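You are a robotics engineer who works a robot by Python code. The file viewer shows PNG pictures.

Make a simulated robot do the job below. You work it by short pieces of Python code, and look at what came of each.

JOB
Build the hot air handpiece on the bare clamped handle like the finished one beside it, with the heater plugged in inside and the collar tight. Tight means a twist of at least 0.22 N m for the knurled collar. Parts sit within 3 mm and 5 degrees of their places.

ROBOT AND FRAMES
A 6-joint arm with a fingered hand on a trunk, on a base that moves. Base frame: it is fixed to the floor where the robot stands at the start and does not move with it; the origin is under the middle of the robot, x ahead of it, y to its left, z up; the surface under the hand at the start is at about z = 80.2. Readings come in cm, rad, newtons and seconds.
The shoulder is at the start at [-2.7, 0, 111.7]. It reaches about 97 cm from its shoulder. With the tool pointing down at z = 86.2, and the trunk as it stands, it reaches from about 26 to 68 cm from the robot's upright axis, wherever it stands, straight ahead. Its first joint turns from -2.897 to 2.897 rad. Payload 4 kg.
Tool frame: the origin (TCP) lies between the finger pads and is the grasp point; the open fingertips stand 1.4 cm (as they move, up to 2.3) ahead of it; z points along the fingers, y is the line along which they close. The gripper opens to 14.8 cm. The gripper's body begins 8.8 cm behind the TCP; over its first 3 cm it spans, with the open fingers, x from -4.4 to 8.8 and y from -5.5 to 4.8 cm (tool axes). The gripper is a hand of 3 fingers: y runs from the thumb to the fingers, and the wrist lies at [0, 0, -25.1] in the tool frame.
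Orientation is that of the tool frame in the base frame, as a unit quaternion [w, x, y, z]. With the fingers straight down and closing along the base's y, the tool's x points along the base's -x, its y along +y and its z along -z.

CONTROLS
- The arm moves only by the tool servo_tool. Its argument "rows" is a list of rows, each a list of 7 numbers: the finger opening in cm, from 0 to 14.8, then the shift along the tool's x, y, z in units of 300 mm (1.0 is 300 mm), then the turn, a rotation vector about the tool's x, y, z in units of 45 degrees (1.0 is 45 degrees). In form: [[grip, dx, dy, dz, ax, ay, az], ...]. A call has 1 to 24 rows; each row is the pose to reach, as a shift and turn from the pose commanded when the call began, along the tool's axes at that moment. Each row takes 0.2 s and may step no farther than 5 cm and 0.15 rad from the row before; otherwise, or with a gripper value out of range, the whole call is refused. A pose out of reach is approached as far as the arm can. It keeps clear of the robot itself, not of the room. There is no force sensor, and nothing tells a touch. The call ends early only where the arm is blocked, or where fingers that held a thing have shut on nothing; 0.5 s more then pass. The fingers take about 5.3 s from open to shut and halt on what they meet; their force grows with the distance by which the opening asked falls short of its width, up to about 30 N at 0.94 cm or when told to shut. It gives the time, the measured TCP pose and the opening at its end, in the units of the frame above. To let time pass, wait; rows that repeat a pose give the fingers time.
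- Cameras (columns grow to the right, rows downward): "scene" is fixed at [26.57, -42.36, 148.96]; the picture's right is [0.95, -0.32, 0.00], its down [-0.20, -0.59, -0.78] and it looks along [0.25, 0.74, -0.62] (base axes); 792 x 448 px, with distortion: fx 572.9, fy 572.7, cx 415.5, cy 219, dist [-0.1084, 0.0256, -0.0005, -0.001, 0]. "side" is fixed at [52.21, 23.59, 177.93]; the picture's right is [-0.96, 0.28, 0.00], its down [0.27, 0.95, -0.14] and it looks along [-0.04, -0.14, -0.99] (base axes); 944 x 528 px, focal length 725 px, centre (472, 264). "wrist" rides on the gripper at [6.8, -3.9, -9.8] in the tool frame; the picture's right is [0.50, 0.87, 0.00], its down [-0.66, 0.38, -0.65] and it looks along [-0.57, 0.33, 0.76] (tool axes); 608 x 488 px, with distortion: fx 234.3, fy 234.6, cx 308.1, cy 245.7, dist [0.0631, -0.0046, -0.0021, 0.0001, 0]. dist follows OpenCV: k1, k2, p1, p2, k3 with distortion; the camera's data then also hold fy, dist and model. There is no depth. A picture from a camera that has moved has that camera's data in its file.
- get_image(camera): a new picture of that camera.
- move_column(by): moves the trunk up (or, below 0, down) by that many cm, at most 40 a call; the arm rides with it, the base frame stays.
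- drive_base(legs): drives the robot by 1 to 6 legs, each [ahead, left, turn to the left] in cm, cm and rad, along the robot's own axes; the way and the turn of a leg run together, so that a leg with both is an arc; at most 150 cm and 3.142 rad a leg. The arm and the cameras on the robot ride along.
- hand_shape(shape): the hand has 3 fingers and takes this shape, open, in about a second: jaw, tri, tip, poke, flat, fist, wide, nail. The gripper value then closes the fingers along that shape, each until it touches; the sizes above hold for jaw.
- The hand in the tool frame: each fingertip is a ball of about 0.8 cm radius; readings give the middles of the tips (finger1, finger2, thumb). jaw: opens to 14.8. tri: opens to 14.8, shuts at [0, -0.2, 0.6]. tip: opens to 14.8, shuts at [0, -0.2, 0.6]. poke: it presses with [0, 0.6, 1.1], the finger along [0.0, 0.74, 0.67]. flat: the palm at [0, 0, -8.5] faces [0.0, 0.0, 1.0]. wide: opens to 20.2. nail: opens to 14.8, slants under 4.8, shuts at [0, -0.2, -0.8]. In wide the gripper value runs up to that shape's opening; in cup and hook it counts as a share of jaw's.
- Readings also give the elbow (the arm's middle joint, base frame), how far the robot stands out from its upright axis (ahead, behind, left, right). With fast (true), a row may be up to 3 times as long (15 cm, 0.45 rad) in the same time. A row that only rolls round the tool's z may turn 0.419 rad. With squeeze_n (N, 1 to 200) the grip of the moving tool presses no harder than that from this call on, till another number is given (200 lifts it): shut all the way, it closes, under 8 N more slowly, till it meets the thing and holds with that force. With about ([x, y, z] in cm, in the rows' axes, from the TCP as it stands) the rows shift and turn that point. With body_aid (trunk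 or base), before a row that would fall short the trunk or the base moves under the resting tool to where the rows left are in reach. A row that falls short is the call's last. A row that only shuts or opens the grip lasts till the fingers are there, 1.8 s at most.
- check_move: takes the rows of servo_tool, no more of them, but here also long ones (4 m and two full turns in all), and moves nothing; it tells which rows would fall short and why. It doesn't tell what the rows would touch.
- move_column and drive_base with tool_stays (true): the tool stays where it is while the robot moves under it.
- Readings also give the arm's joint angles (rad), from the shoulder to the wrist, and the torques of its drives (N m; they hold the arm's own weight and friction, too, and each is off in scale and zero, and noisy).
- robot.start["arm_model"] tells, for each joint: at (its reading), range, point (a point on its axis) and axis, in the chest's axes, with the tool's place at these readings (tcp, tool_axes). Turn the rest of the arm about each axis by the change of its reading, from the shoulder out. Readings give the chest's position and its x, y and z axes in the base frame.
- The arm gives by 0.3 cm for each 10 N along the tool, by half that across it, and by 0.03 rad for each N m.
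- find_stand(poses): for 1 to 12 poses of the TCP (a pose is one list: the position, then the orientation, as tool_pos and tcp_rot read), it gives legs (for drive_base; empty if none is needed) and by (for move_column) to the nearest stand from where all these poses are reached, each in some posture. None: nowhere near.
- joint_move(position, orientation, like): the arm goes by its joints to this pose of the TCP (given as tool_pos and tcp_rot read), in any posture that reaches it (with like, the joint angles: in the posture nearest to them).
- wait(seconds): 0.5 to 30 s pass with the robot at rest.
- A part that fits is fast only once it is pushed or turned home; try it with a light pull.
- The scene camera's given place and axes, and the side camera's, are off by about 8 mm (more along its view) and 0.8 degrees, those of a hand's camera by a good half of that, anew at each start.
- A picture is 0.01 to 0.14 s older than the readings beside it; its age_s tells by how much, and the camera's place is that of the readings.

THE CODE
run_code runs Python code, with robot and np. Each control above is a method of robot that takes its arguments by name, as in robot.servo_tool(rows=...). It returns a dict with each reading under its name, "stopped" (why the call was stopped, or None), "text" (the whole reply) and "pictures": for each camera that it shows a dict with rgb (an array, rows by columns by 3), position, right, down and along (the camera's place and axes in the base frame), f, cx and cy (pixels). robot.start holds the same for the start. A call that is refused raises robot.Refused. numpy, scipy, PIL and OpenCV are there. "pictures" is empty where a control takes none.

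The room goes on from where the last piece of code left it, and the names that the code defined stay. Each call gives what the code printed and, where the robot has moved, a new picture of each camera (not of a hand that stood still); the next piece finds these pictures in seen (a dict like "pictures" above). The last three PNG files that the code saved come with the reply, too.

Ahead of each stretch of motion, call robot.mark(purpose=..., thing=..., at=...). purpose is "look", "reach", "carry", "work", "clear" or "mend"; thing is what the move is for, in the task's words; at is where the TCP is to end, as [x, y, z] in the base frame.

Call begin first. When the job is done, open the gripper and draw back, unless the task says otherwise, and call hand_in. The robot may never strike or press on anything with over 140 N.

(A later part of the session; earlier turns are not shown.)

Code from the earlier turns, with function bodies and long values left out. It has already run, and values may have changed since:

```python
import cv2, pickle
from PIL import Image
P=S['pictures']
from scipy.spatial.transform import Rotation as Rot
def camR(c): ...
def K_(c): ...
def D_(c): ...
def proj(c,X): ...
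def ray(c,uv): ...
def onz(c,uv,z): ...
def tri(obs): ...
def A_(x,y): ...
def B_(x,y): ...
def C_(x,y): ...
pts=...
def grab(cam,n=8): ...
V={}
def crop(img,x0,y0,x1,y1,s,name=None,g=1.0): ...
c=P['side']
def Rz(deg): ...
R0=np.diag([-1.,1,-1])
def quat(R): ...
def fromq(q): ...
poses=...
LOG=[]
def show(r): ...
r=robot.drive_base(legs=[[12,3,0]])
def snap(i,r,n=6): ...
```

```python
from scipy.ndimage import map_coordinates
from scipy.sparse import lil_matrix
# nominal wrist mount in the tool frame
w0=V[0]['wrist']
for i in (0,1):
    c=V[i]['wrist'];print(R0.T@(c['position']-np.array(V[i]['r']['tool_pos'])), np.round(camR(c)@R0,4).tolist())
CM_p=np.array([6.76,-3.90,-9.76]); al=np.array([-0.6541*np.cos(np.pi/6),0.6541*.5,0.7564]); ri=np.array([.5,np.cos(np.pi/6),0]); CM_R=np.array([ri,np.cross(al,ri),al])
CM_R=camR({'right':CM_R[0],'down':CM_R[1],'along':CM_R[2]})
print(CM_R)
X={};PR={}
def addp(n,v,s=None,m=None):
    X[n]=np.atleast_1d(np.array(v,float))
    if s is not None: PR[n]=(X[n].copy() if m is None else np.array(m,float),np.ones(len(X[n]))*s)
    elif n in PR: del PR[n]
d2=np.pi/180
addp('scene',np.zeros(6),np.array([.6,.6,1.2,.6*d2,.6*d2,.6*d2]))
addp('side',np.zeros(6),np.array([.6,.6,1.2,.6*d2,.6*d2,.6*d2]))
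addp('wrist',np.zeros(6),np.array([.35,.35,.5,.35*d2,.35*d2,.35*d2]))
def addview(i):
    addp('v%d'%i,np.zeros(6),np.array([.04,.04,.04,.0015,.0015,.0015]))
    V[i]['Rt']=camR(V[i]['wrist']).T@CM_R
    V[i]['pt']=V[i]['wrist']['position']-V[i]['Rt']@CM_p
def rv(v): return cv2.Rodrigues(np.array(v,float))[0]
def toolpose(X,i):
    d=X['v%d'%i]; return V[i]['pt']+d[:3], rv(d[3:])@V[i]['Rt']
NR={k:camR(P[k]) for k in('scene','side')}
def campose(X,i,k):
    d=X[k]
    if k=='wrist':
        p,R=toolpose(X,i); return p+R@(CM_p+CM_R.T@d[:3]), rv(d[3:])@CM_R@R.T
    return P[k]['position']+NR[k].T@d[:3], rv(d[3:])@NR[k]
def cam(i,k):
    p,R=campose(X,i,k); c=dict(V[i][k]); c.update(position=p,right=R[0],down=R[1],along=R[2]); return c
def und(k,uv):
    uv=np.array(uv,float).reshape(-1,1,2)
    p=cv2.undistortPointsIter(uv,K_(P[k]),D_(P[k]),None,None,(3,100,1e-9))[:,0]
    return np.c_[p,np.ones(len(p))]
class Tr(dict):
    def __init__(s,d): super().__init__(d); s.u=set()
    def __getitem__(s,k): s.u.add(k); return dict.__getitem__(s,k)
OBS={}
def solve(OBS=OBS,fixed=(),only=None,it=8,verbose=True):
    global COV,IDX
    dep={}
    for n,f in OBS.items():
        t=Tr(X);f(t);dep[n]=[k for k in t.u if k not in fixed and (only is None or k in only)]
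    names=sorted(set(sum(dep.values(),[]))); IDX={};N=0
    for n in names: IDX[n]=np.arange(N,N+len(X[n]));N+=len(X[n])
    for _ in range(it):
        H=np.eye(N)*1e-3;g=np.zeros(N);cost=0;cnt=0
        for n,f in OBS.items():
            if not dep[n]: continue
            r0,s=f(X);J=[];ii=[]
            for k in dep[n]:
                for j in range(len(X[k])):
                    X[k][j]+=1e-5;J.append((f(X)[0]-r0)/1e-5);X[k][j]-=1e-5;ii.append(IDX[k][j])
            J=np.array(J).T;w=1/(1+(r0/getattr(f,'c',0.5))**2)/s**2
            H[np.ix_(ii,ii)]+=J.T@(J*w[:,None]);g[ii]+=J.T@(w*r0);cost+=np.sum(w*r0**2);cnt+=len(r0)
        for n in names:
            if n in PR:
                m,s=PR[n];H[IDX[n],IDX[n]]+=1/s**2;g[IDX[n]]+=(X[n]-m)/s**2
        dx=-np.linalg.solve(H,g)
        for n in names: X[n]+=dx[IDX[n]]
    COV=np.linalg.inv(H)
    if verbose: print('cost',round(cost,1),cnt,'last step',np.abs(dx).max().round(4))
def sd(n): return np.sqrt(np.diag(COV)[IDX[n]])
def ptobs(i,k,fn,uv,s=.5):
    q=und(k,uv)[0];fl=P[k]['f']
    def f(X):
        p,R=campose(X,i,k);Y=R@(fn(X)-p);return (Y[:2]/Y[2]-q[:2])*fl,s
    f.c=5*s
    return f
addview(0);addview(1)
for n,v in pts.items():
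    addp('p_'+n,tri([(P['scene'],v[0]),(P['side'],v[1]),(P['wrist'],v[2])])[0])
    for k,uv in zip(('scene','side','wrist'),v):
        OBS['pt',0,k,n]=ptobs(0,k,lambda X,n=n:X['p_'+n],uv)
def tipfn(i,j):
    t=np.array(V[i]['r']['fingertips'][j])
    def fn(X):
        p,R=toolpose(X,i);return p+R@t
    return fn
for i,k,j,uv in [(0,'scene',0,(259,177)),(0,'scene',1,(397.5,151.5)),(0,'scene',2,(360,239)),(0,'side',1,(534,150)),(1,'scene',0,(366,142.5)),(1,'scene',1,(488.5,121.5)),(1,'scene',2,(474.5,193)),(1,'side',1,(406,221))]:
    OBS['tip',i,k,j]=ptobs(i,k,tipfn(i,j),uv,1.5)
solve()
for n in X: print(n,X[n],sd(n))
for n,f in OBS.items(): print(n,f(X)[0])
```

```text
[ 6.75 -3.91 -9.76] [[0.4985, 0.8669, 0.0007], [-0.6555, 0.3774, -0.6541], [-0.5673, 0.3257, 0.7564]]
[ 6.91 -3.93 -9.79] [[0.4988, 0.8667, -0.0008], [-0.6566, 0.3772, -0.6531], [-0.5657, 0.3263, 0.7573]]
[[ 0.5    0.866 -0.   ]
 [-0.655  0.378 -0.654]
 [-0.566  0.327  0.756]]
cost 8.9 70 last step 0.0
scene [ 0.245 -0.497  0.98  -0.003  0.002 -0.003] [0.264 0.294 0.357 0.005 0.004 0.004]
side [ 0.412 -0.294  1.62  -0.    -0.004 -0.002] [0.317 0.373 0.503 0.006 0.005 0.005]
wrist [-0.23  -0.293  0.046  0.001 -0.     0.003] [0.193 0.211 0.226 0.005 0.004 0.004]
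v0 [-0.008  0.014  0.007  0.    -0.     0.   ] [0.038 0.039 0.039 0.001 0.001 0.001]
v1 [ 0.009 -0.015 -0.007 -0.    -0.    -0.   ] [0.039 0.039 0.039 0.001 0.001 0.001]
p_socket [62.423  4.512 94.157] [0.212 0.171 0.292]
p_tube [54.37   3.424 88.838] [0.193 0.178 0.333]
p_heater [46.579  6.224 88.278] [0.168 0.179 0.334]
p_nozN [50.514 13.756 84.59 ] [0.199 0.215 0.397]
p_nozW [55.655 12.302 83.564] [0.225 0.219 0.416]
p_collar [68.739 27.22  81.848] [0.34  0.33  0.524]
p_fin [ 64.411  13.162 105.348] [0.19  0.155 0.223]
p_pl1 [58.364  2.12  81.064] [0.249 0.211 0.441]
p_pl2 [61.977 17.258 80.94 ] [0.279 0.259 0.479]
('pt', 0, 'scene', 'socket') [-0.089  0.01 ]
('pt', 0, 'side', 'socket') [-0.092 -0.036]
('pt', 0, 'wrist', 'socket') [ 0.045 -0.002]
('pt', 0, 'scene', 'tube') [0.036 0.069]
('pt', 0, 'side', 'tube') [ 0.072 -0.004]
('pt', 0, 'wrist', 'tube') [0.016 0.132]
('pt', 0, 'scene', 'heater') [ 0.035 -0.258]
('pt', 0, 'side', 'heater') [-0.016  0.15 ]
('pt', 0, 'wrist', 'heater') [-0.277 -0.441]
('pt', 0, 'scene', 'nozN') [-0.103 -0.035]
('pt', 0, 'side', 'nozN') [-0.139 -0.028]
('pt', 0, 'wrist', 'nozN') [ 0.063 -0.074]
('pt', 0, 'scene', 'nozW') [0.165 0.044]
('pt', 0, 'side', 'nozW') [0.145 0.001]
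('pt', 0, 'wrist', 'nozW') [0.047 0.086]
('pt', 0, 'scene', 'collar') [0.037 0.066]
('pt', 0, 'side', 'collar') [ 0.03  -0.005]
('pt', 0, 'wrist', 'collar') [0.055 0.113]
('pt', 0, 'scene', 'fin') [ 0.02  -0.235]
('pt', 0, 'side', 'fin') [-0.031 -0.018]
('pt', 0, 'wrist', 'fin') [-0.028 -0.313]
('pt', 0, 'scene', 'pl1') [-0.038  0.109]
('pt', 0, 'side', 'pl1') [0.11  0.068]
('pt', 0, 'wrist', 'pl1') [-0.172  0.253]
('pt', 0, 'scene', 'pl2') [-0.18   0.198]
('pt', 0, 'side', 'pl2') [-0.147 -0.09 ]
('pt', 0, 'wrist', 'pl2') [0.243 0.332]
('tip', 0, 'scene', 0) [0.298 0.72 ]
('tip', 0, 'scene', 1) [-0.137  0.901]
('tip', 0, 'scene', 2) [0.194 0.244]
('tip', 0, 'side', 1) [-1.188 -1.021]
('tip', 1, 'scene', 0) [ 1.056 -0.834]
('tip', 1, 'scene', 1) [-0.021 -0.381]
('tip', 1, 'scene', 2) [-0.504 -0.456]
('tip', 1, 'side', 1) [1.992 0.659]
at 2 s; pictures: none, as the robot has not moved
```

```python
print(seen['wrist']['position'],V[1]['wrist']['position'],V[1]['pt'])
CP=np.array([46.24,6.12,118.18]);CR=R0.copy();GR=14.8
def mkrows(ps,Rs,gs):
    rows=[]
    for p,R,g in zip(ps,Rs,gs):
        d=CR.T@(np.array(p)-CP)/30; a=Rot.from_matrix(CR.T@R).as_rotvec()/(np.pi/4)
        rows.append([float(g)]+[float(x) for x in d]+[float(x) for x in a])
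    return rows
def run(ps,Rs,gs,**kw):
    global CP,CR,GR
    r=robot.servo_tool(rows=mkrows(ps,Rs,gs),**kw)
    CP=np.array(ps[-1],float);CR=Rs[-1].copy();GR=gs[-1]
    r['CP']=CP.copy();r['CR']=CR.copy()
    show(r)
    if r['stopped']: print(r['text'])
    return r
def ease(n):
    t=np.arange(1,n+1)/n; return .5-.5*np.cos(np.pi*t) if n>2 else t
def path(way,R=None,g=None,n=None,rad=4.,gspan=(0,1),vmax=3.5):
    W=[CP.copy()]+[np.array(w,float) for w in way]; pl=[W[0]]
    for a,b,c in zip(W[:-2],W[1:-1],W[2:]):
        la,lc=np.linalg.norm(a-b),np.linalg.norm(c-b)
        p0=b+(a-b)/la*min(rad,la/2);p2=b+(c-b)/lc*min(rad,lc/2)
        pl+=[(1-t)**2*p0+2*t*(1-t)*b+t*t*p2 for t in np.linspace(0,1,12)]
    pl=np.array(pl+[W[-1]]);s=np.r_[0,np.cumsum(np.linalg.norm(np.diff(pl,axis=0),axis=1))]
    R=CR if R is None else R; w=Rot.from_matrix(CR.T@R).as_rotvec()
    if n is None: n=int(max(2,np.ceil(s[-1]*np.pi/2/vmax),np.ceil(np.linalg.norm(w)*np.pi/2/.14)))
    e=ease(n); g=GR if g is None else g
    ps=[np.array([np.interp(u*s[-1],s,pl[:,j]) for j in range(3)]) for u in e]
    Rs=[CR@rv(w*u) for u in e]
    gs=[GR+(g-GR)*float(np.clip(((i+1)/n-gspan[0])/(gspan[1]-gspan[0]),0,1)) for i in range(n)]
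    return ps,Rs,gs
def go(way,R=None,g=None,n=None,rad=4.,gspan=(0,1),vmax=3.5,**kw):
    return run(*path(way,R,g,n,rad,gspan,vmax),**kw)
print(robot.check_move(rows=mkrows([[46.6,6.2,87],[62.4,4.5,112],[62.4,4.5,95],[56,20,108],[68.7,27.2,100],[68.7,27.2,82],[50.5,13.7,82]],[R0]*7,[4]*7))['text'])
robot.mark(purpose='reach',thing='heater',at=[46.58,6.22,93.0])
r=go([[46.58,6.22,93.0]],g=4.0,n=19)
snap(2,r);addview(2);print(V[2]['pt'],Rot.from_matrix(V[2]['Rt']@R0.T).as_rotvec())
crop(V[2]['wrist']['img'],150,60,460,400,3.5,'a.png',.8)
```

```text
[ 39.38   2.22 127.96] [ 39.38   2.22 127.96] [ 46.13    6.111 118.19 ]
every row is in reach
fingertips at the last pose, as now bent (base frame): [[43.4, 17.8, 81.4], [57.6, 17.8, 81.4], [50.4, 5.5, 81.4]]
{'stopped': None, 'clock': 5.9, 'tool_pos': [46.65, 6.32, 92.78], 'tcp_rot': [0.0, 0.0, 1.0, 0.0], 'opening': 4.16, 'fingertips': [[2.33, 1.29, 0.48], [-2.46, 1.5, 0.47], [-0.01, -2.65, 0.47]], 'joint angles': [-0.089, 0.209, 0.0, 2.246, -0.024, 0.546, -1.463], 'joint torques': [-0.33, -9.55, 0.55, -5.04, -0.14, -0.04, -0.01]}
[46.452  5.994 92.887] [ 0.    -0.001  0.002]
at 6 s; pictures: scene, wrist, side, a.png
```

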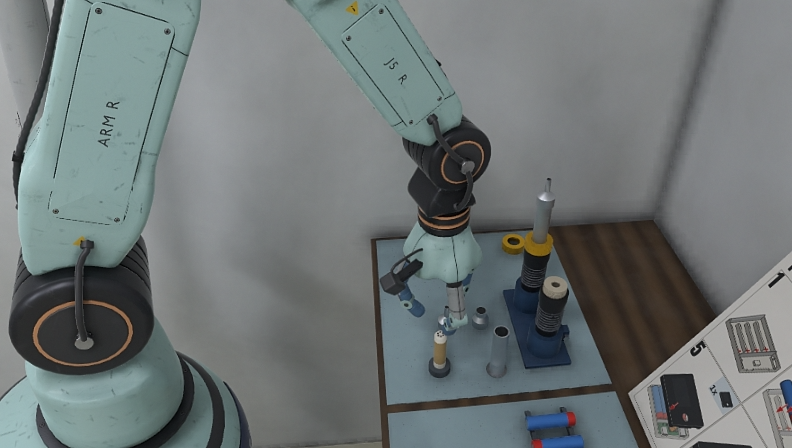

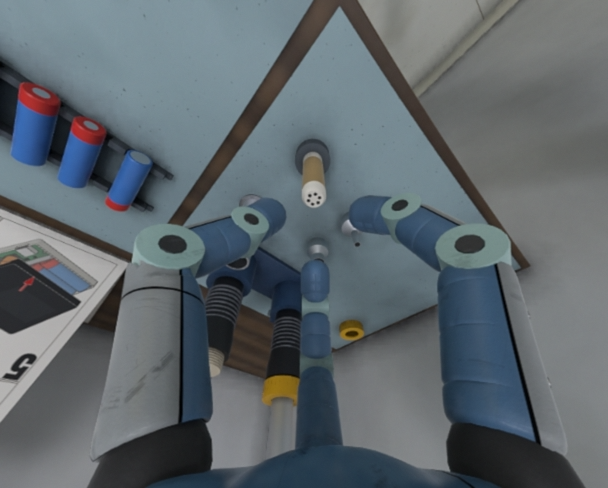

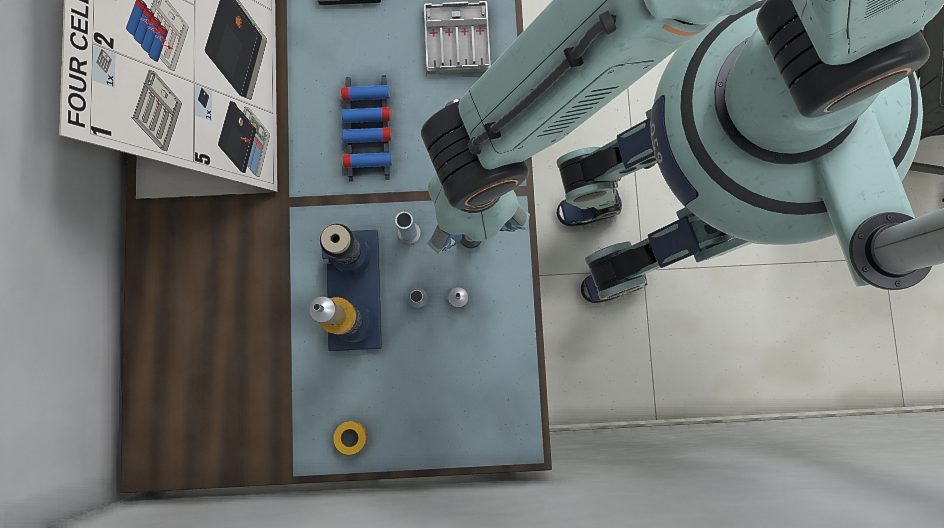

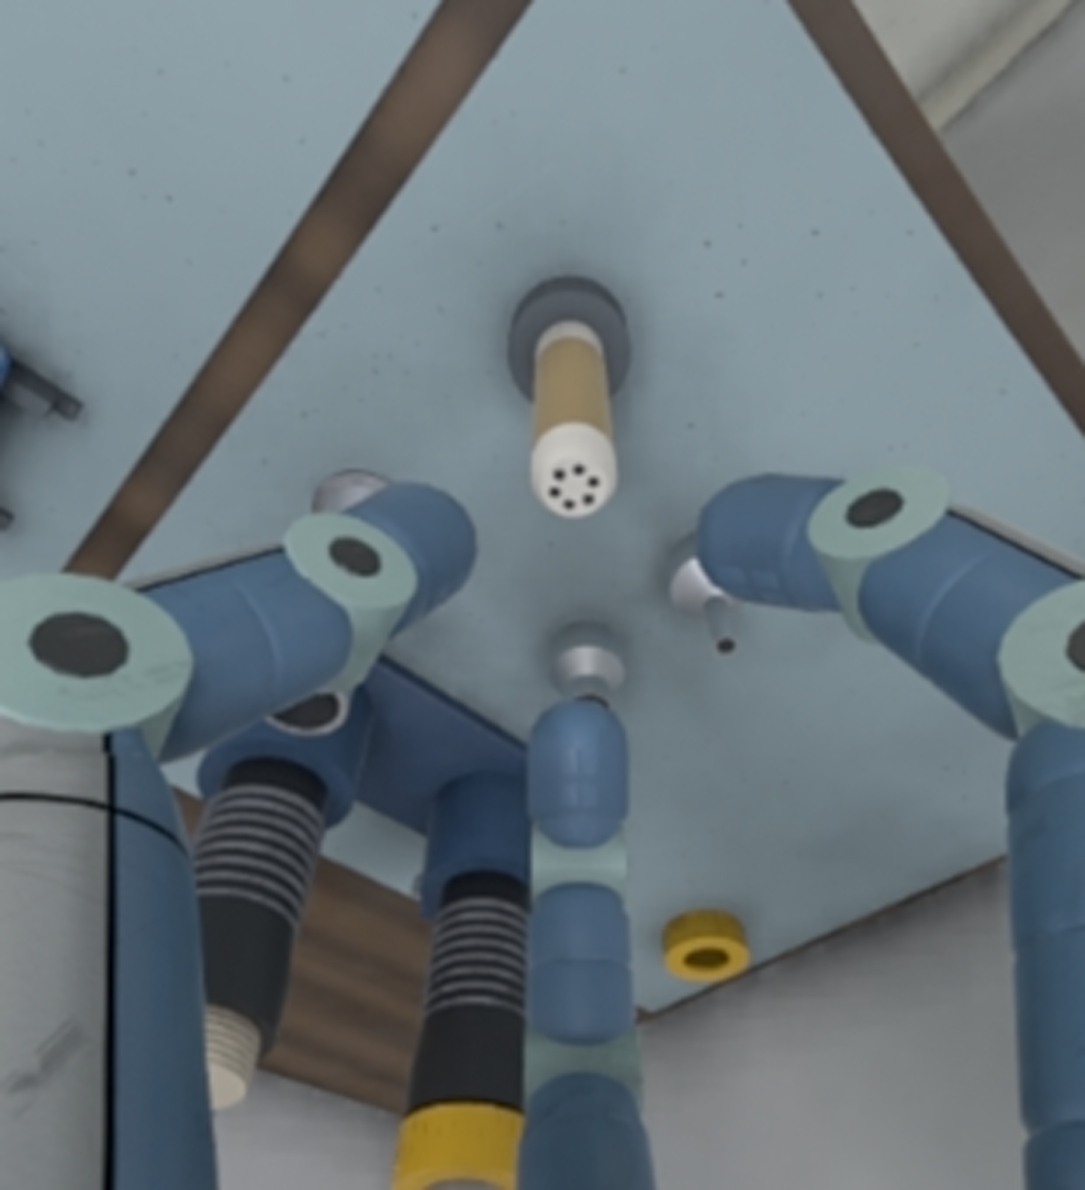

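```python
def addview(i):
    addp('v%d'%i,np.zeros(6),np.array([.09,.09,.09,.0015,.0015,.0015]))
    V[i]['Rt']=camR(V[i]['wrist']).T@CM_R
    V[i]['ptc']=V[i]['wrist']['position']-V[i]['Rt']@CM_p
    V[i]['pt']=(V[i]['ptc']+np.array(V[i]['r']['tool_pos']))/2
for i in (0,1,2): addview(i)
def blob(i,k,uv,rad,dark=True):
    g=V[i][k]['img'].mean(2); u,v=uv
    for _ in range(5):
        yy,xx=np.mgrid[int(v-rad-2):int(v+rad+3),int(u-rad-2):int(u+rad+3)]
        d=np.hypot(xx-u,yy-v);m=d<=rad;I=g[yy,xx]*(1 if dark else -1)
        bg=np.median(I[(d>rad-1)&(d<=rad+.5)]);lo=I[m].min();w=np.clip(bg-.25*(bg-lo)-I,0,.6*(bg-lo))*m
        u,v=(w*xx).sum()/w.sum(),(w*yy).sum()/w.sum()
    return np.array([u,v])
def Z_(x,y,x0,y0,s): return (x0+(x+.5)/s-.5,y0+(y+.5)/s-.5)
dots=[blob(2,'wrist',Z_(x,y,150,60,3.5),2.6) for x,y in [(559,474),(578,469),(593,482),(588,499),(569,504),(554,491)]]
print(np.array(dots))
OBS['pt',2,'wrist','heater']=ptobs(2,'wrist',lambda X:X['p_heater'],np.mean(dots,0),.3)
OBS['pt',2,'wrist','nozN']=ptobs(2,'wrist',lambda X:X['p_nozN'],blob(2,'wrist',Z_(725,645,150,60,3.5),4),.3)
OBS['pt',2,'wrist','collar']=ptobs(2,'wrist',lambda X:X['p_collar'],Z_(706,958,150,60,3.5),.5)
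for j,uv in [(0,(757,536)),(1,(578,749)),(2,(415,543))]:
    OBS['tip',2,'wrist',j]=ptobs(2,'wrist',tipfn(2,j),Z_(*uv,150,60,3.5),1.5)
OBS['tip',0,'wrist',1]=ptobs(0,'wrist',tipfn(0,1),(313.3,319.5),1.5)
solve()
for n in X: print(n,X[n],sd(n))
for n,f in OBS.items():
    if n[1]==2 or n[0]=='tip':print(n,f(X)[0])
# sizes and heights, first guess
cs,cd,cw=cam(0,'scene'),cam(0,'side'),cam(2,'wrist')
def zr(c,uv,xy,r):
    d=ray(c,uv);p=c['position'];h=np.linalg.norm(np.array(xy[:2])-p[:2])-r;return p[2]+d[2]*h/np.hypot(d[0],d[1])
H=X['p_heater']
print('holder bottom',zr(cs,Z_(210,912,420,295,11),H,1.56),'top',zr(cs,Z_(212,862,420,295,11),H,1.56),'body bottom',zr(cs,Z_(212,813,420,295,11),H,.83),'band',zr(cs,Z_(214,768,420,295,11),H,.85),zr(cs,Z_(222,541,420,295,11),H,.85))
print('flange',zr(cs,Z_(848,912,420,295,11),X['p_tube'],1.5),'noz bottom',zr(cs,Z_(290,398,420,295,11),X['p_nozN'],1.35),'cone',zr(cs,Z_(290,341,420,295,11),X['p_nozN'],1.35))
print('fin cone',zr(cs,Z_(408,250,495,170,8),X['p_fin'],1.35),'noz bottom',zr(cs,Z_(398,320,495,170,8),X['p_fin'],1.35),'collar bottom',zr(cs,Z_(350,693,495,170,8),X['p_fin'],2.2),'thread bottom',zr(cs,Z_(485,1035,495,170,8),X['p_socket'],1.65))
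for n,uv in dict(m1=(527.5,196.5),m2=(543.5,462.5),m3=(293.5,475.5),m4=(290,207)).items(): print(n,onz(cd,uv,80.3))
```

```text
[[309.302 195.14 ]
 [314.923 193.776]
 [319.037 197.251]
 [317.681 202.174]
 [312.079 203.652]
 [308.007 200.159]]
cost 14.6 84 last step 0.0
scene [ 0.113 -0.721  0.971  0.002 -0.001 -0.003] [0.244 0.246 0.316 0.004 0.004 0.004]
side [ 0.595 -0.461  1.464  0.003  0.    -0.002] [0.29  0.33  0.473 0.005 0.004 0.004]
wrist [-0.415 -0.273  0.443  0.    -0.002  0.002] [0.062 0.062 0.141 0.003 0.003 0.004]
v0 [ 0.009  0.04   0.02  -0.     0.     0.   ] [0.072 0.073 0.078 0.001 0.001 0.001]
v1 [ 0.023 -0.05  -0.035 -0.    -0.    -0.   ] [0.075 0.077 0.078 0.001 0.001 0.001]
p_socket [62.669  4.541 93.89 ] [0.176 0.125 0.192]
p_tube [54.598  3.461 88.544] [0.157 0.124 0.221]
p_heater [46.78   6.274 88.003] [0.129 0.112 0.227]
p_nozN [50.762 13.826 84.23 ] [0.152 0.155 0.235]
p_nozW [55.923 12.379 83.175] [0.18  0.157 0.269]
p_collar [69.137 27.421 81.284] [0.265 0.242 0.288]
p_fin [ 64.624  13.195 105.127] [0.167 0.128 0.148]
p_pl1 [58.654  2.157 80.655] [0.2   0.146 0.291]
p_pl2 [62.308 17.369 80.475] [0.222 0.19  0.306]
v2 [-0.023  0.004  0.011  0.    -0.    -0.   ] [0.078 0.078 0.086 0.001 0.001 0.001]
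('tip', 0, 'scene', 0) [-0.511  0.279]
('tip', 0, 'scene', 1) [-0.917  0.384]
('tip', 0, 'scene', 2) [-0.259  0.118]
('tip', 0, 'side', 1) [-0.518 -1.123]
('tip', 1, 'scene', 0) [ 1.195 -0.9  ]
('tip', 1, 'scene', 1) [-0.026 -0.519]
('tip', 1, 'scene', 2) [-0.123 -0.168]
('tip', 1, 'side', 1) [1.734 0.327]
('pt', 2, 'wrist', 'heater') [ 0.001 -0.015]
('pt', 2, 'wrist', 'nozN') [ 0.064 -0.019]
('pt', 2, 'wrist', 'collar') [-0.233  0.169]
('tip', 2, 'wrist', 0) [-2.988  1.004]
('tip', 2, 'wrist', 1) [ 0.777 -0.608]
('tip', 2, 'wrist', 2) [ 1.095 -0.027]
('tip', 0, 'wrist', 1) [ 0.162 -0.429]
holder bottom 80.04153768922966 top 81.1276476315553 body bottom 81.19465924433626 band 82.17954048170525 86.78948441483146
flange 80.0991332209981 noz bottom 80.18800004993331 cone 81.4029606697824
fin cone 102.40916612008922 noz bottom 100.90864677626865 collar bottom 93.04206365661244 thread bottom 92.76764097337526
m1 [37.906  3.226 80.3  ]
m2 [46.023 37.441 80.3  ]
m3 [77.414 30.077 80.3  ]
m4 [69.251 -4.306 80.3  ]
at 6 s; pictures: none, as the robot has not moved
```

```python
def edges(i,k,uv,nr,w=2.,pol=None,minc=6):
    img=V[i][k]['img'];t=np.arange(-w-1.5,w+1.51,.25);out=[]
    for p,n in zip(uv,nr):
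        q=p+t[:,None]*n
        if q[:,0].min()<1 or q[:,1].min()<1 or q[:,0].max()>img.shape[1]-2 or q[:,1].max()>img.shape[0]-2: continue
        tg=np.array([-n[1],n[0]])
        pr=np.mean([np.stack([map_coordinates(img[:,:,c],[q[:,1]+o*tg[1],q[:,0]+o*tg[0]],order=1) for c in range(3)],1) for o in(-.5,0,.5)],0)
        d=(pr[4:]-pr[:-4]);tt=t[2:-2]
        g=np.linalg.norm(d,axis=1)/1.732 if pol is None else d@(np.ones(3)*pol/3 if np.isscalar(pol) else np.array(pol))
        m=np.abs(tt)<=w;j=np.argmax(np.where(m,g,-1e9))
        if g[j]<minc or g[j]<g[j-1] or g[j]<g[j+1]: continue
        a=j;b=j
        while a>0 and g[a-1]>.5*g[j]: a-=1
        while b<len(g)-1 and g[b+1]>.5*g[j]: b+=1
        ww=g[a:b+1]-.5*g[j];out.append(p+n*(ww@tt[a:b+1])/ww.sum())
    return np.array(out).reshape(-1,2)
def unit(v): v=np.array(v,float);return v/np.linalg.norm(v)
def circpts(c,C,a,r,th):
    e1=c['position']-C;e1=unit(e1-a*(a@e1));e2=np.cross(a,e1)
    return proj(c,C+r*(np.cos(th)[:,None]*e1+np.sin(th)[:,None]*e2))
ED={}
def circ(name,i,k,fn,rng=((-180,180),),w=2.,pol=None,s=.35,minc=6,mask=None):
    # fn(X)->centre,axis,radius ; angle 0 = nearest the camera ; pol = change going outward
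    c=cam(i,k);C,a,r=fn(X);rp=r*c['f']/np.linalg.norm(C-c['position'])
    th=np.concatenate([np.arange(x*d2,y*d2,1.3/max(rp,3)) for x,y in rng])
    uv=circpts(c,C,a,r,th);tg=circpts(c,C,a,r,th+.01)-uv;nr=np.c_[tg[:,1],-tg[:,0]];nr/=np.linalg.norm(nr,axis=1)[:,None]
    nr*=np.sign(np.sum(nr*(uv-proj(c,C)),1))[:,None]
    e=edges(i,k,uv,nr,w,pol,minc)
    if mask is not None: e=e[mask(e)]
    key=('c',i,k,name)
    if len(e)<3: OBS.pop(key,None);ED.pop(key,None);return
    q=und(k,e);fl=c['f']
    def f(X):
        p,R=campose(X,i,k);C,a,r=fn(X);Cc=R@(C-p);ac=R@a
        lam=(Cc@ac)/(q@ac);D=q*lam[:,None]-Cc;rr=np.linalg.norm(D,axis=1);u=D/rr[:,None]
        G=lam[:,None]*(u-(np.sum(u*q,1)/(q@ac))[:,None]*ac)
        return (rr-r)/np.linalg.norm(G[:,:2],axis=1)*fl,s
    OBS[key]=f;ED[key]=(e,fn)
def sil(name,i,k,fn,h0,h1,sides=(1,-1),w=2.,pol=None,s=.35,minc=5,mask=None):
    # silhouette lines of a cylinder between heights h0..h1 along the axis from the centre
    c=cam(i,k);C,a,r=fn(X);e1=c['position']-C;e1=e1-a*(a@e1);L=np.linalg.norm(e1);e1/=L;e2=np.cross(a,e1);th=np.arccos(r/L);E=[]
    for sg in sides:
        o=r*(np.cos(th)*e1+sg*np.sin(th)*e2);en=proj(c,[C+o+a*h0,C+o+a*h1]);n=max(3,int(np.linalg.norm(en[1]-en[0])/1.3))
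        hh=np.linspace(h0,h1,n)[:,None];uv=proj(c,C+o+a*hh);tg=unit(en[1]-en[0]);nr=np.array([tg[1],-tg[0]]);nr*=np.sign(nr@(en[0]-proj(c,C+a*h0)[0]))
        E.append(edges(i,k,uv,[nr]*n,w,pol,minc))
    e=np.concatenate(E);key=('s',i,k,name)
    if mask is not None: e=e[mask(e)]
    if len(e)<3: OBS.pop(key,None);ED.pop(key,None);return
    q=und(k,e);fl=c['f']
    def f(X):
        p,R=campose(X,i,k);C,a,r=fn(X);Cc=R@(C-p);ac=R@a;n=np.cross(q,ac);n/=np.linalg.norm(n,axis=1)[:,None]
        return (np.abs(n@Cc)-r)*fl/(Cc+ac*(h0+h1)/2)[2],s
    OBS[key]=f;ED[key]=(e,None)
def line(name,i,k,fa,fb,t0=.03,t1=.97,n=40,w=2.5,s=.4,mask=None):
    c=cam(i,k);A,B=fa(X),fb(X);t=np.linspace(t0,t1,n)[:,None];Pn=A+(B-A)*t
    Y=(Pn-c['position'])@camR(c).T;Pn=Pn[(Y[:,2]>1)&(np.hypot(Y[:,0],Y[:,1])<1.5*Y[:,2])]
    key=('l',i,k,name)
    if len(Pn)<3: return
    uv=proj(c,Pn);tg=proj(c,Pn+(B-A)*.001)-uv;nr=np.c_[tg[:,1],-tg[:,0]];nr/=np.linalg.norm(nr,axis=1)[:,None]
    inw=np.array([57.6,16.6,A[2]]);nr*=np.sign(np.sum(nr*(uv-proj(c,Pn+(inw-Pn)*.01)),1))[:,None]
    E=[];img=V[i][k]['img']
    for p,n_ in zip(uv,nr):
        e=edges(i,k,[p],[n_],w,-1,12)
        if len(e):
            a_=np.round(e[0]-2.5*n_).astype(int);b_=np.round(e[0]+2*n_).astype(int)
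            try: ca,cb=img[a_[1],a_[0]],img[b_[1],b_[0]]
            except IndexError: continue
            if 5<ca[2]-ca[0]<40 and ca[2]>ca[1] and cb[0]>cb[2]+2: E.append(e[0])
    if len(E)<4: OBS.pop(key,None);ED.pop(key,None);return
    e=np.array(E);q=und(k,e);fl=c['f']
    def f(X):
        p,R=campose(X,i,k);l=np.cross(R@(fa(X)-p),R@(fb(X)-p));return q@l/np.hypot(l[0],l[1])*fl,s
    OBS[key]=f;ED[key]=(e,None)
def overlay(i,k,x0,y0,x1,y1,s,name,extra=(),g=.8,model=True):
    im=crop(V[i][k]['img'],x0,y0,x1,y1,s,None,g).copy();c=cam(i,k)
    T=lambda uv:np.round(((uv-[x0,y0]+.5)*s-.5)*16).astype(np.int32)
    for key,(e,fn) in ED.items():
        if key[1]==i and key[2]==k and key in OBS:
            if fn and model: cv2.polylines(im,[T(circpts(c,*fn(X),np.linspace(0,6.3,60)))],False,(0,255,0),1,cv2.LINE_AA,4)
            for p in T(e): cv2.circle(im,tuple(int(x) for x in p),24,(255,0,0),-1,cv2.LINE_AA,4)
    for C,a,r in extra: cv2.polylines(im,[T(circpts(c,np.array(C,float),np.array(a,float),r,np.linspace(0,6.3,60)))],False,(0,255,255),1,cv2.LINE_AA,4)
    Image.fromarray(im).save(name)
UZ=np.array([0,0,1.])
for n,m in dict(S='socket',T='tube',H='heater',N='nozN',W='nozW',C='collar',F='fin').items(): addp(n,X['p_'+m][:2])
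for n,v in dict(Stop=(93.89,1.65),Shole=(.53,),Tin=(88.54,.87),Tout=(1.1,),Tfl=(80.25,1.55),Hb1=(86.79,.83),Hb0=(82.18,.83),Hbot=(81.2,.83),Hhold=(80.1,1.56),Hhold1=(81.15,),Ntip=(84.23,.28),Ncone=(81.4,1.35),Wtip=(83.17,.7),Cin=(81.4,1.15),Cout=(2.2,),Cbot=(80.1,),Ftip=(105.13,.28),Fcone=(102.4,1.35),Fc1=(94.3,2.2),Fc0=(93.0,)).items(): addp(n,v,1.)
addp('Htop',[88.0])
def cf(part,zn,rn=None):
    rn=rn or zn
    return lambda X:(np.r_[X[part],X[zn][0]],UZ,X[rn][-1])
addp('zm',[80.2],.3)
for n,uv in dict(m1=(527.5,196.5),m2=(543.5,462.5),m3=(293.5,475.5),m4=(290,207)).items(): addp(n,onz(cd,uv,80.15)[:2],2.)
mf=lambda n:(lambda X:np.r_[X[n],X['zm']])
def mat(i,k):
    for a,b in(('m1','m2'),('m2','m3'),('m3','m4'),('m4','m1')): line(a+b,i,k,mf(a),mf(b))
NEAR=((-70,70),);FAR=((100,260),);ALL=((-180,180),);YB=(-.5,-.5,1.)
def static(i,k,which,w=1.5):
    L={'S':[('Stop',cf('S','Stop'),FAR,-1),('Shole',cf('S','Stop','Shole'),ALL,1)],
       'T':[('Tin',cf('T','Tin'),ALL,1),('Tout',cf('T','Tin','Tout'),ALL,-1)],
       'H':[('Hb1',cf('H','Hb1'),NEAR,-1),('Hb0',cf('H','Hb0','Hb1'),NEAR,1),('Hbot',cf('H','Hbot','Hb1'),NEAR,-1),('Hhold',cf('H','Hhold'),NEAR,1),('Hhold1',cf('H','Hhold1','Hhold'),((95,130),(230,265)),1)],
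       'N':[('Ntip',cf('N','Ntip'),ALL,1),('Ncone',cf('N','Ncone'),((-100,100),),-1)],
       'W':[('Wtip',cf('W','Wtip'),ALL,1)],
       'C':[('Cin',cf('C','Cin'),ALL,1),('Cout',cf('C','Cin','Cout'),FAR,YB),('Cbot',cf('C','Cbot','Cout'),NEAR,YB)],
       'F':[('Ftip',cf('F','Ftip','Ntip'),ALL,1),('Fcone',cf('F','Fcone','Ncone'),NEAR,-1)],
       'f':[('Fc0',cf('F','Fc0','Cout'),NEAR,-1),('Fc1',cf('F','Fc1','Cout'),((95,135),(225,265)),YB)]}
    for p in which:
        for n,fn,rg,pol in L[p]:
            if k=='side' and n in('Hb0','Hbot'): continue
            circ(n,i,k,fn,rg,w,pol)
OBS['pt',2,'wrist','heater']=ptobs(2,'wrist',lambda X:np.r_[X['H'],X['Htop']],np.mean(dots,0),.15)
for k,uv in zip(('scene','side','wrist'),pts['heater']): OBS['pt',0,k,'heater']=ptobs(0,k,lambda X:np.r_[X['H'],X['Htop']],uv,.3)
for key in list(OBS):
    if key[0]=='pt' and key[3] not in('heater',): del OBS[key]
for it in range(2):
    for k in('scene','side','wrist'): static(0,k,'STHNWCFf');mat(0,k)
    static(1,'wrist','STNWCFf');mat(1,'wrist');static(2,'wrist','HCf');mat(2,'wrist')
    circ('Ntip',2,'wrist',cf('N','Ntip'),ALL,1.5,1)
    for i,k in((0,'scene'),(2,'wrist')): sil('H',i,k,cf('H','Hb1'),-3,-.2,pol=YB)
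    solve(it=5)
for n in IDX: print(n,X[n],sd(n))
overlay(0,'scene',420,170,590,385,5,'a.png');overlay(0,'side',300,200,490,460,4.5,'b.png');overlay(2,'wrist',240,120,400,400,4,'c.png')
```

```text
cost 479.4 2240 last step 0.0013
cost 510.8 2282 last step 0.0002
C [68.965 27.39 ] [0.131 0.126]
Cbot [80.255] [0.113]
Cin [81.607  1.102] [0.11  0.007]
Cout [2.036] [0.008]
F [64.701 13.273] [0.097 0.099]
Fc0 [92.951] [0.086]
Fc1 [94.466  2.2  ] [0.085 1.   ]
Fcone [102.353   1.35 ] [0.078 1.   ]
Ftip [105.164   0.28 ] [0.077 1.   ]
H [46.653  6.272] [0.071 0.072]
Hb0 [82.419  0.83 ] [0.107 1.   ]
Hb1 [87.008  0.858] [0.096 0.006]
Hbot [81.403  0.83 ] [0.109 1.   ]
Hhold [80.24   1.594] [0.113 0.009]
Hhold1 [81.389] [0.114]
Htop [88.027] [0.095]
N [50.608 13.845] [0.08  0.078]
Ncone [81.595  1.293] [0.11  0.008]
Ntip [84.423  0.257] [0.101 0.005]
S [62.626  4.555] [0.089 0.092]
Shole [0.511] [0.007]
Stop [93.925  1.631] [0.085 0.01 ]
T [54.514  3.458] [0.076 0.078]
Tin [88.614  0.872] [0.092 0.006]
Tout [1.133] [0.006]
W [55.771 12.391] [0.084 0.083]
Wtip [83.313  0.692] [0.105 0.007]
m1 [37.661  2.964] [0.074 0.077]
m2 [45.818 37.532] [0.132 0.122]
m3 [77.385 30.067] [0.155 0.151]
m4 [69.221 -4.519] [0.111 0.114]
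scene [ 0.381 -0.195  0.634 -0.006  0.003 -0.006] [0.184 0.08  0.222 0.001 0.003 0.002]
side [-0.08   0.087  1.114 -0.003 -0.009 -0.003] [0.112 0.098 0.239 0.001 0.001 0.003]
v0 [ 0.014  0.042 -0.033  0.001  0.     0.001] [0.06  0.061 0.061 0.001 0.001 0.001]
v1 [ 0.059 -0.032 -0.097 -0.    -0.001  0.001] [0.056 0.056 0.06  0.001 0.001 0.001]
v2 [-0.084 -0.012  0.122 -0.     0.    -0.002] [0.056 0.056 0.069 0.001 0.001 0.001]
wrist [-0.408 -0.284  0.047  0.    -0.003  0.   ] [0.052 0.04  0.089 0.001 0.002 0.003]
zm [80.154] [0.111]
at 6 s; pictures: a.png, b.png, c.png
```

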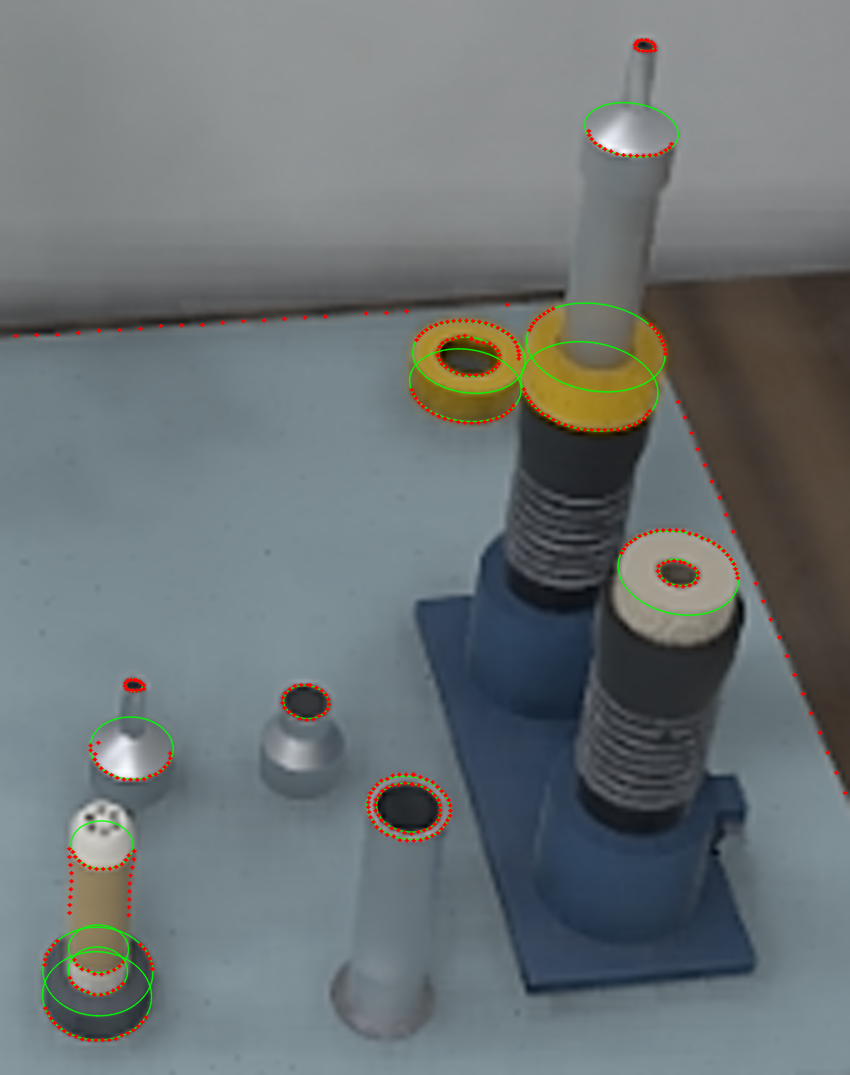

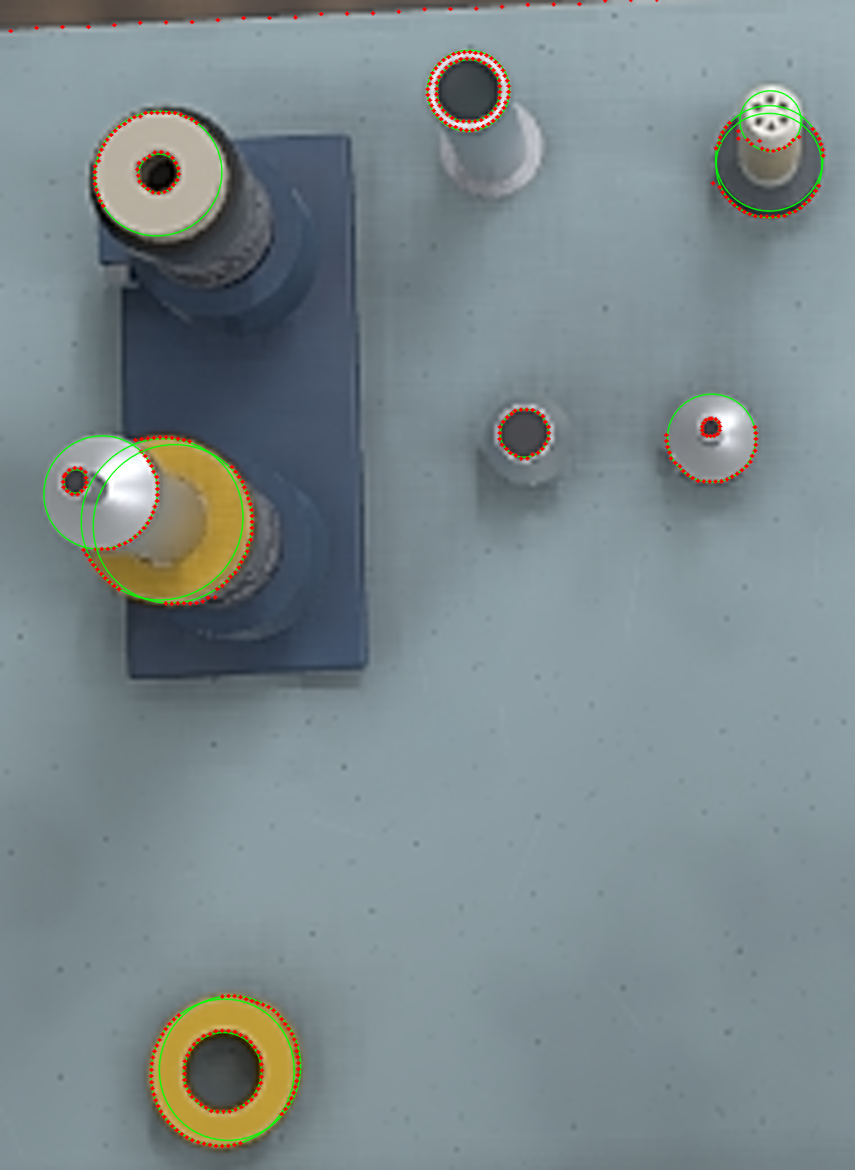

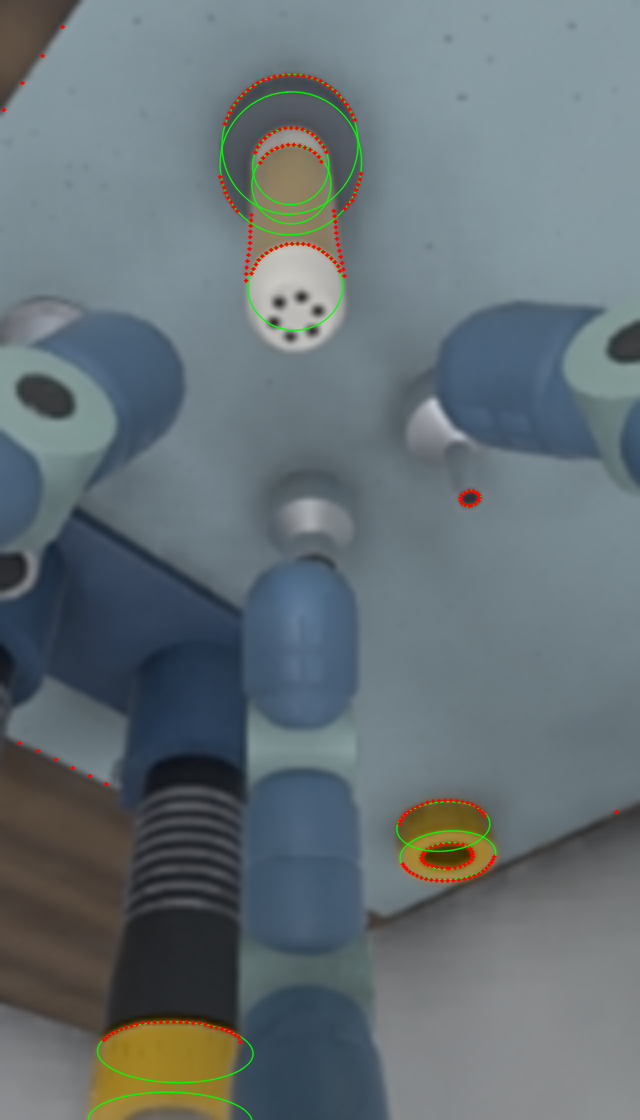

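```python
def sph(name,i,k,fn,rng,w=2.5,s=.5,pol=None):
    c=cam(i,k);C,r=fn(X);d=unit(C-c['position']);e1=unit(c['right']-d*(d@c['right']));e2=np.cross(d,e1)
    th=np.arange(rng[0],rng[1],5)*d2;uv=proj(c,C+r*(np.cos(th)[:,None]*e1+np.sin(th)[:,None]*e2));nr=uv-proj(c,C);nr/=np.linalg.norm(nr,axis=1)[:,None]
    e=edges(i,k,uv,nr,w,pol);q=und(k,e);q/=np.linalg.norm(q,axis=1)[:,None]
    def f(X):
        p,R=campose(X,i,k);C,r=fn(X);Cc=R@(C-p);return (np.linalg.norm(np.cross(q,Cc),axis=1)-r)*c['f']/Cc[2],s
    OBS['b',i,k,name]=f;ED['b',i,k,name]=(e,None)
FD=np.array([[.866,.5,0],[-.866,.5,0],[0,-1,0]])
addp('tipr',[.8],.03);addp('f2',[2.8,.5],np.array([.06,.06]))
def tipS(i,j):
    def fn(X):
        p,R=toolpose(X,i);a=X['f%d'%i];return p+R@(FD[j]*a[0]+UZ*a[1]),X['tipr'][0]
    return fn
for j in range(3): OBS.pop(('tip',2,'wrist',j),None)
Mi=np.eye(3)-2*np.outer(ri,ri)
def tf(i,fn):
    def g(X):
        p,R=toolpose(X,i);return p+R@fn(X)
    return g
for i,n,a,b,rad,g0 in[(0,'k1',(121.5,242.5),(532,242),22,[1,-6,-5.2]),(0,'k2',(134,170.5),(505.5,170),15,[.9,-7.7,-1.7]),(2,'k1',(172.5,244),(469,243.5),18,[1,-5.15,-4.7]),(2,'k2',(251,218.5),(399.5,205),10,[.9,-3.5,-1.7])]:
    nm='%s_%d'%(n,i);addp(nm,g0)
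    ua,ub=blob(i,'wrist',a,rad),blob(i,'wrist',b,rad);print(ua,ub)
    OBS['kn',i,'wrist',n+'a']=ptobs(i,'wrist',tf(i,lambda X,nm=nm:X[nm]),ua,.5)
    OBS['kn',i,'wrist',n+'b']=ptobs(i,'wrist',tf(i,lambda X,nm=nm:Mi@X[nm]),ub,.5)
del OBS['kn',2,'wrist','k2a'],OBS['kn',2,'wrist','k2b']
for it in range(2):
    sph('t0',2,'wrist',tipS(2,0),(120,260));sph('t1',2,'wrist',tipS(2,1),(180,360));sph('t2',2,'wrist',tipS(2,2),(-100,40))
    solve(it=4)
for n in ('wrist','tipr','f2','H','S','k1_0','k2_0','k1_2','v2'): print(n,X[n],sd(n))
for n,f in OBS.items():
    if n[0] in('kn','b'): print(n,np.round(f(X)[0],1))
print(toolpose(X,2)[0],CP)
overlay(2,'wrist',200,170,430,320,5,'c.png')
crop(V[2]['scene']['img'],375,255,495,385,8,'a.png',.7);
```

```text
[121.856 242.483] [531.597 242.09 ]
[134.819 169.058] [505.259 169.496]
[172.282 243.852] [469.197 243.818]
[251.056 218.624] [399.285 204.839]
cost 531.7 2372 last step 0.0636
cost 531.9 2374 last step 0.008
wrist [-0.478 -0.289 -0.058 -0.    -0.003 -0.   ] [0.017 0.036 0.087 0.001 0.001 0.001]
tipr [0.84] [0.011]
f2 [2.821 0.527] [0.023 0.049]
H [46.637  6.188] [0.069 0.062]
S [62.637  4.466] [0.088 0.068]
k1_0 [ 0.811 -6.581 -4.789] [0.144 0.078 0.124]
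k2_0 [-0.028 -8.264 -0.543] [0.226 0.151 0.297]
k1_2 [-0.672 -5.89  -2.93 ] [0.229 0.072 0.205]
v2 [-0.08  -0.007  0.092 -0.     0.    -0.002] [0.056 0.054 0.069 0.001 0.001 0.001]
('kn', 0, 'wrist', 'k1a') [-0.  -0.1]
('kn', 0, 'wrist', 'k1b') [0.  0.1]
('kn', 0, 'wrist', 'k2a') [-0.   0.4]
('kn', 0, 'wrist', 'k2b') [ 0.  -0.4]
('kn', 2, 'wrist', 'k1a') [0.  0.1]
('kn', 2, 'wrist', 'k1b') [-0.  -0.1]
('b', 2, 'wrist', 't0') [-0.4 -0.3 -0.1 -0.2 -0.3 -0.3 -0.3 -0.3 -0.2 -0.2 -0.5  2.3  0.3 -0.1  0.   0.4  0.7  0.8  0.7  0.7  0.8  0.8  0.9  1.1  1.2  1.3]
('b', 2, 'wrist', 't1') [ 0.7  0.7  0.7  0.5  0.2  0.1  0.  -0.2 -0.6 -0.7 -0.7 -0.8 -1.1 -0.8 -0.7 -0.5 -0.   0.3  0.3  0.5  0.4  0.4  0.1 -0.5 -0.4 -0.4 -0.4 -0.3 -0.1  0.2  0.3
  0.2]
('b', 2, 'wrist', 't2') [ 0.4  0.2 -0.1 -0.1 -0.1 -0.3 -0.5 -0.5 -0.3 -0.3 -0.3 -0.4 -0.2 -0.1 -0.1 -0.1  0.   0.2  0.3  0.1  0.1  0.3  0.5  0.5  0.6  0.6  0.7  1. ]
[46.471  6.15  92.926] [46.58  6.22 93.  ]
at 6 s; pictures: c.png, a.png
```

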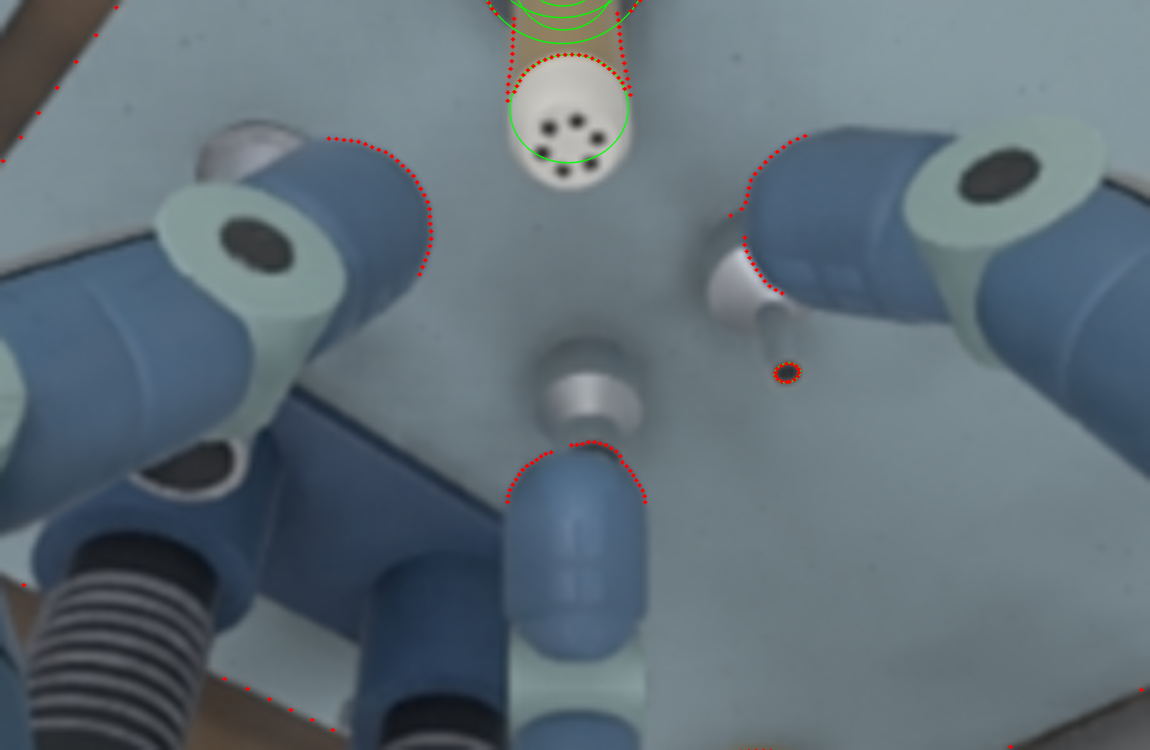

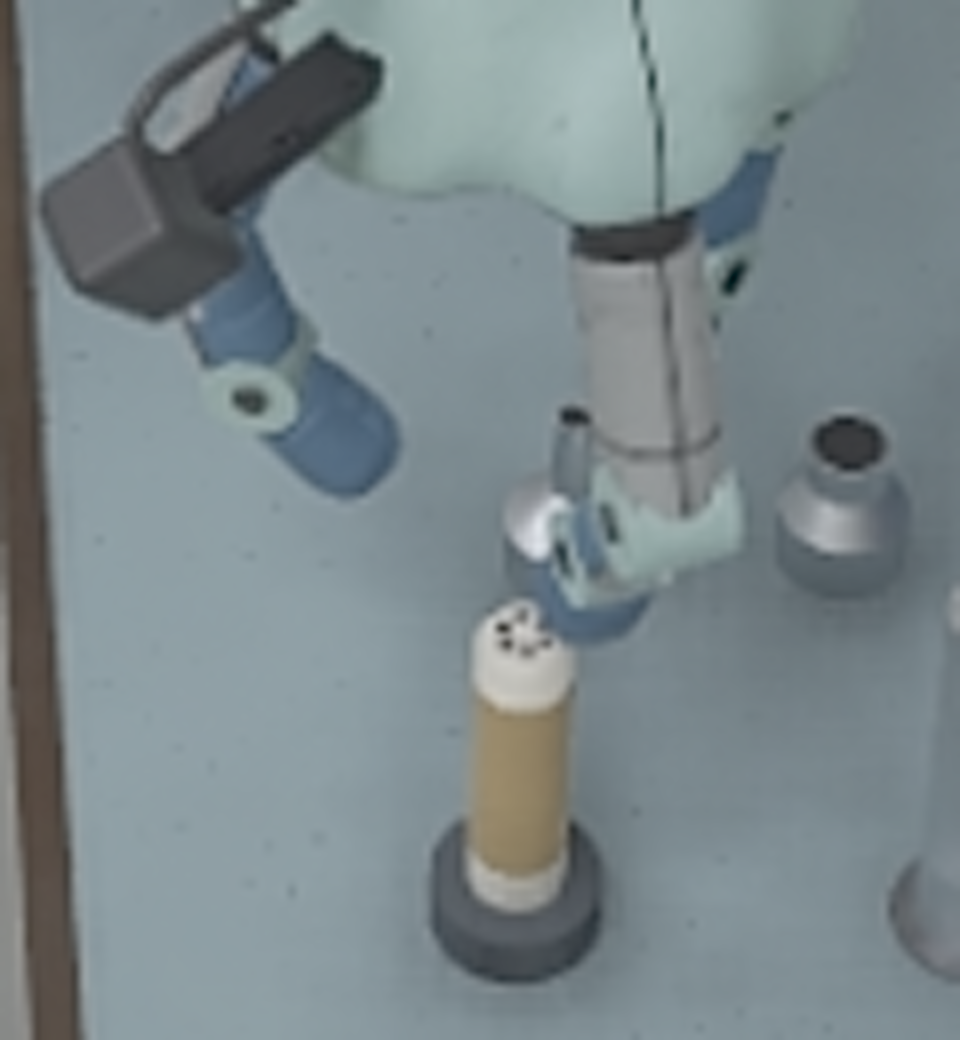

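```python
for key in list(OBS):
    if key[0]=='kn': del OBS[key]
solve(it=3)
print(X['wrist'],X['H']-toolpose(X,2)[0][:2])
d=X['H']-toolpose(X,2)[0][:2]
tgt=[CP[0]+d[0],CP[1]+d[1],85.9]
robot.mark(purpose='reach',thing='heater',at=tgt)
r=go([tgt],g=2.8,n=5)
snap(3,r);addview(3);print(V[3]['ptc'],Rot.from_matrix(V[3]['Rt']@R0.T).as_rotvec())
def locate(i,which,ws=(5,2.5,1.5),extra=None):
    for w in ws:
        for a,b in(('m1','m2'),('m2','m3'),('m3','m4'),('m4','m1')): line(a+b,i,'wrist',mf(a),mf(b),n=80,w=max(w,2))
        static(i,'wrist',which,w)
        if extra: extra(w)
        solve({k:f for k,f in OBS.items() if k[1]==i and k[2]=='wrist'},only=['v%d'%i],it=4)
    p,R=toolpose(X,i);print('tool',p,'minus cmd',p-V[i]['r']['CP'],'rot',Rot.from_matrix(R@V[i]['r']['CR'].T).as_rotvec().round(4).tolist(),sd('v%d'%i))
locate(3,'C',extra=lambda w:circ('Hhold',3,'wrist',cf('H','Hhold'),NEAR,w,1))
print(X['H'])
overlay(3,'wrist',200,120,430,400,4,'c.png')
```

```text
cost 529.8 2362 last step 0.0124
[-0.459 -0.288 -0.051 -0.    -0.001 -0.002] [0.17 0.04]
{'stopped': None, 'clock': 7.4, 'tool_pos': [46.71, 6.28, 85.84], 'tcp_rot': [0.0, 0.0, 1.0, 0.0], 'opening': 2.85, 'fingertips': [[1.63, 1.05, 0.5], [-1.67, 0.97, 0.48], [0.01, -2.18, 0.54]], 'joint angles': [-0.086, 0.391, 0.0, 2.258, -0.035, 0.353, -1.454], 'joint torques': [-0.22, -11.0, 0.46, -3.33, -0.17, -0.1, -0.01]}
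[46.557  6.098 85.973] [-0.001  0.    -0.   ]
cost 43.3 269 last step 0.0002
cost 38.7 265 last step 0.0
cost 38.6 265 last step 0.0
tool [46.581  6.126 85.88 ] minus cmd [-0.169 -0.134 -0.02 ] rot [-0.0008, -0.0003, -0.0005] [0.005 0.005 0.01  0.001 0.001 0.   ]
[46.643  6.181]
at 7 s; pictures: scene, wrist, side, c.png
```

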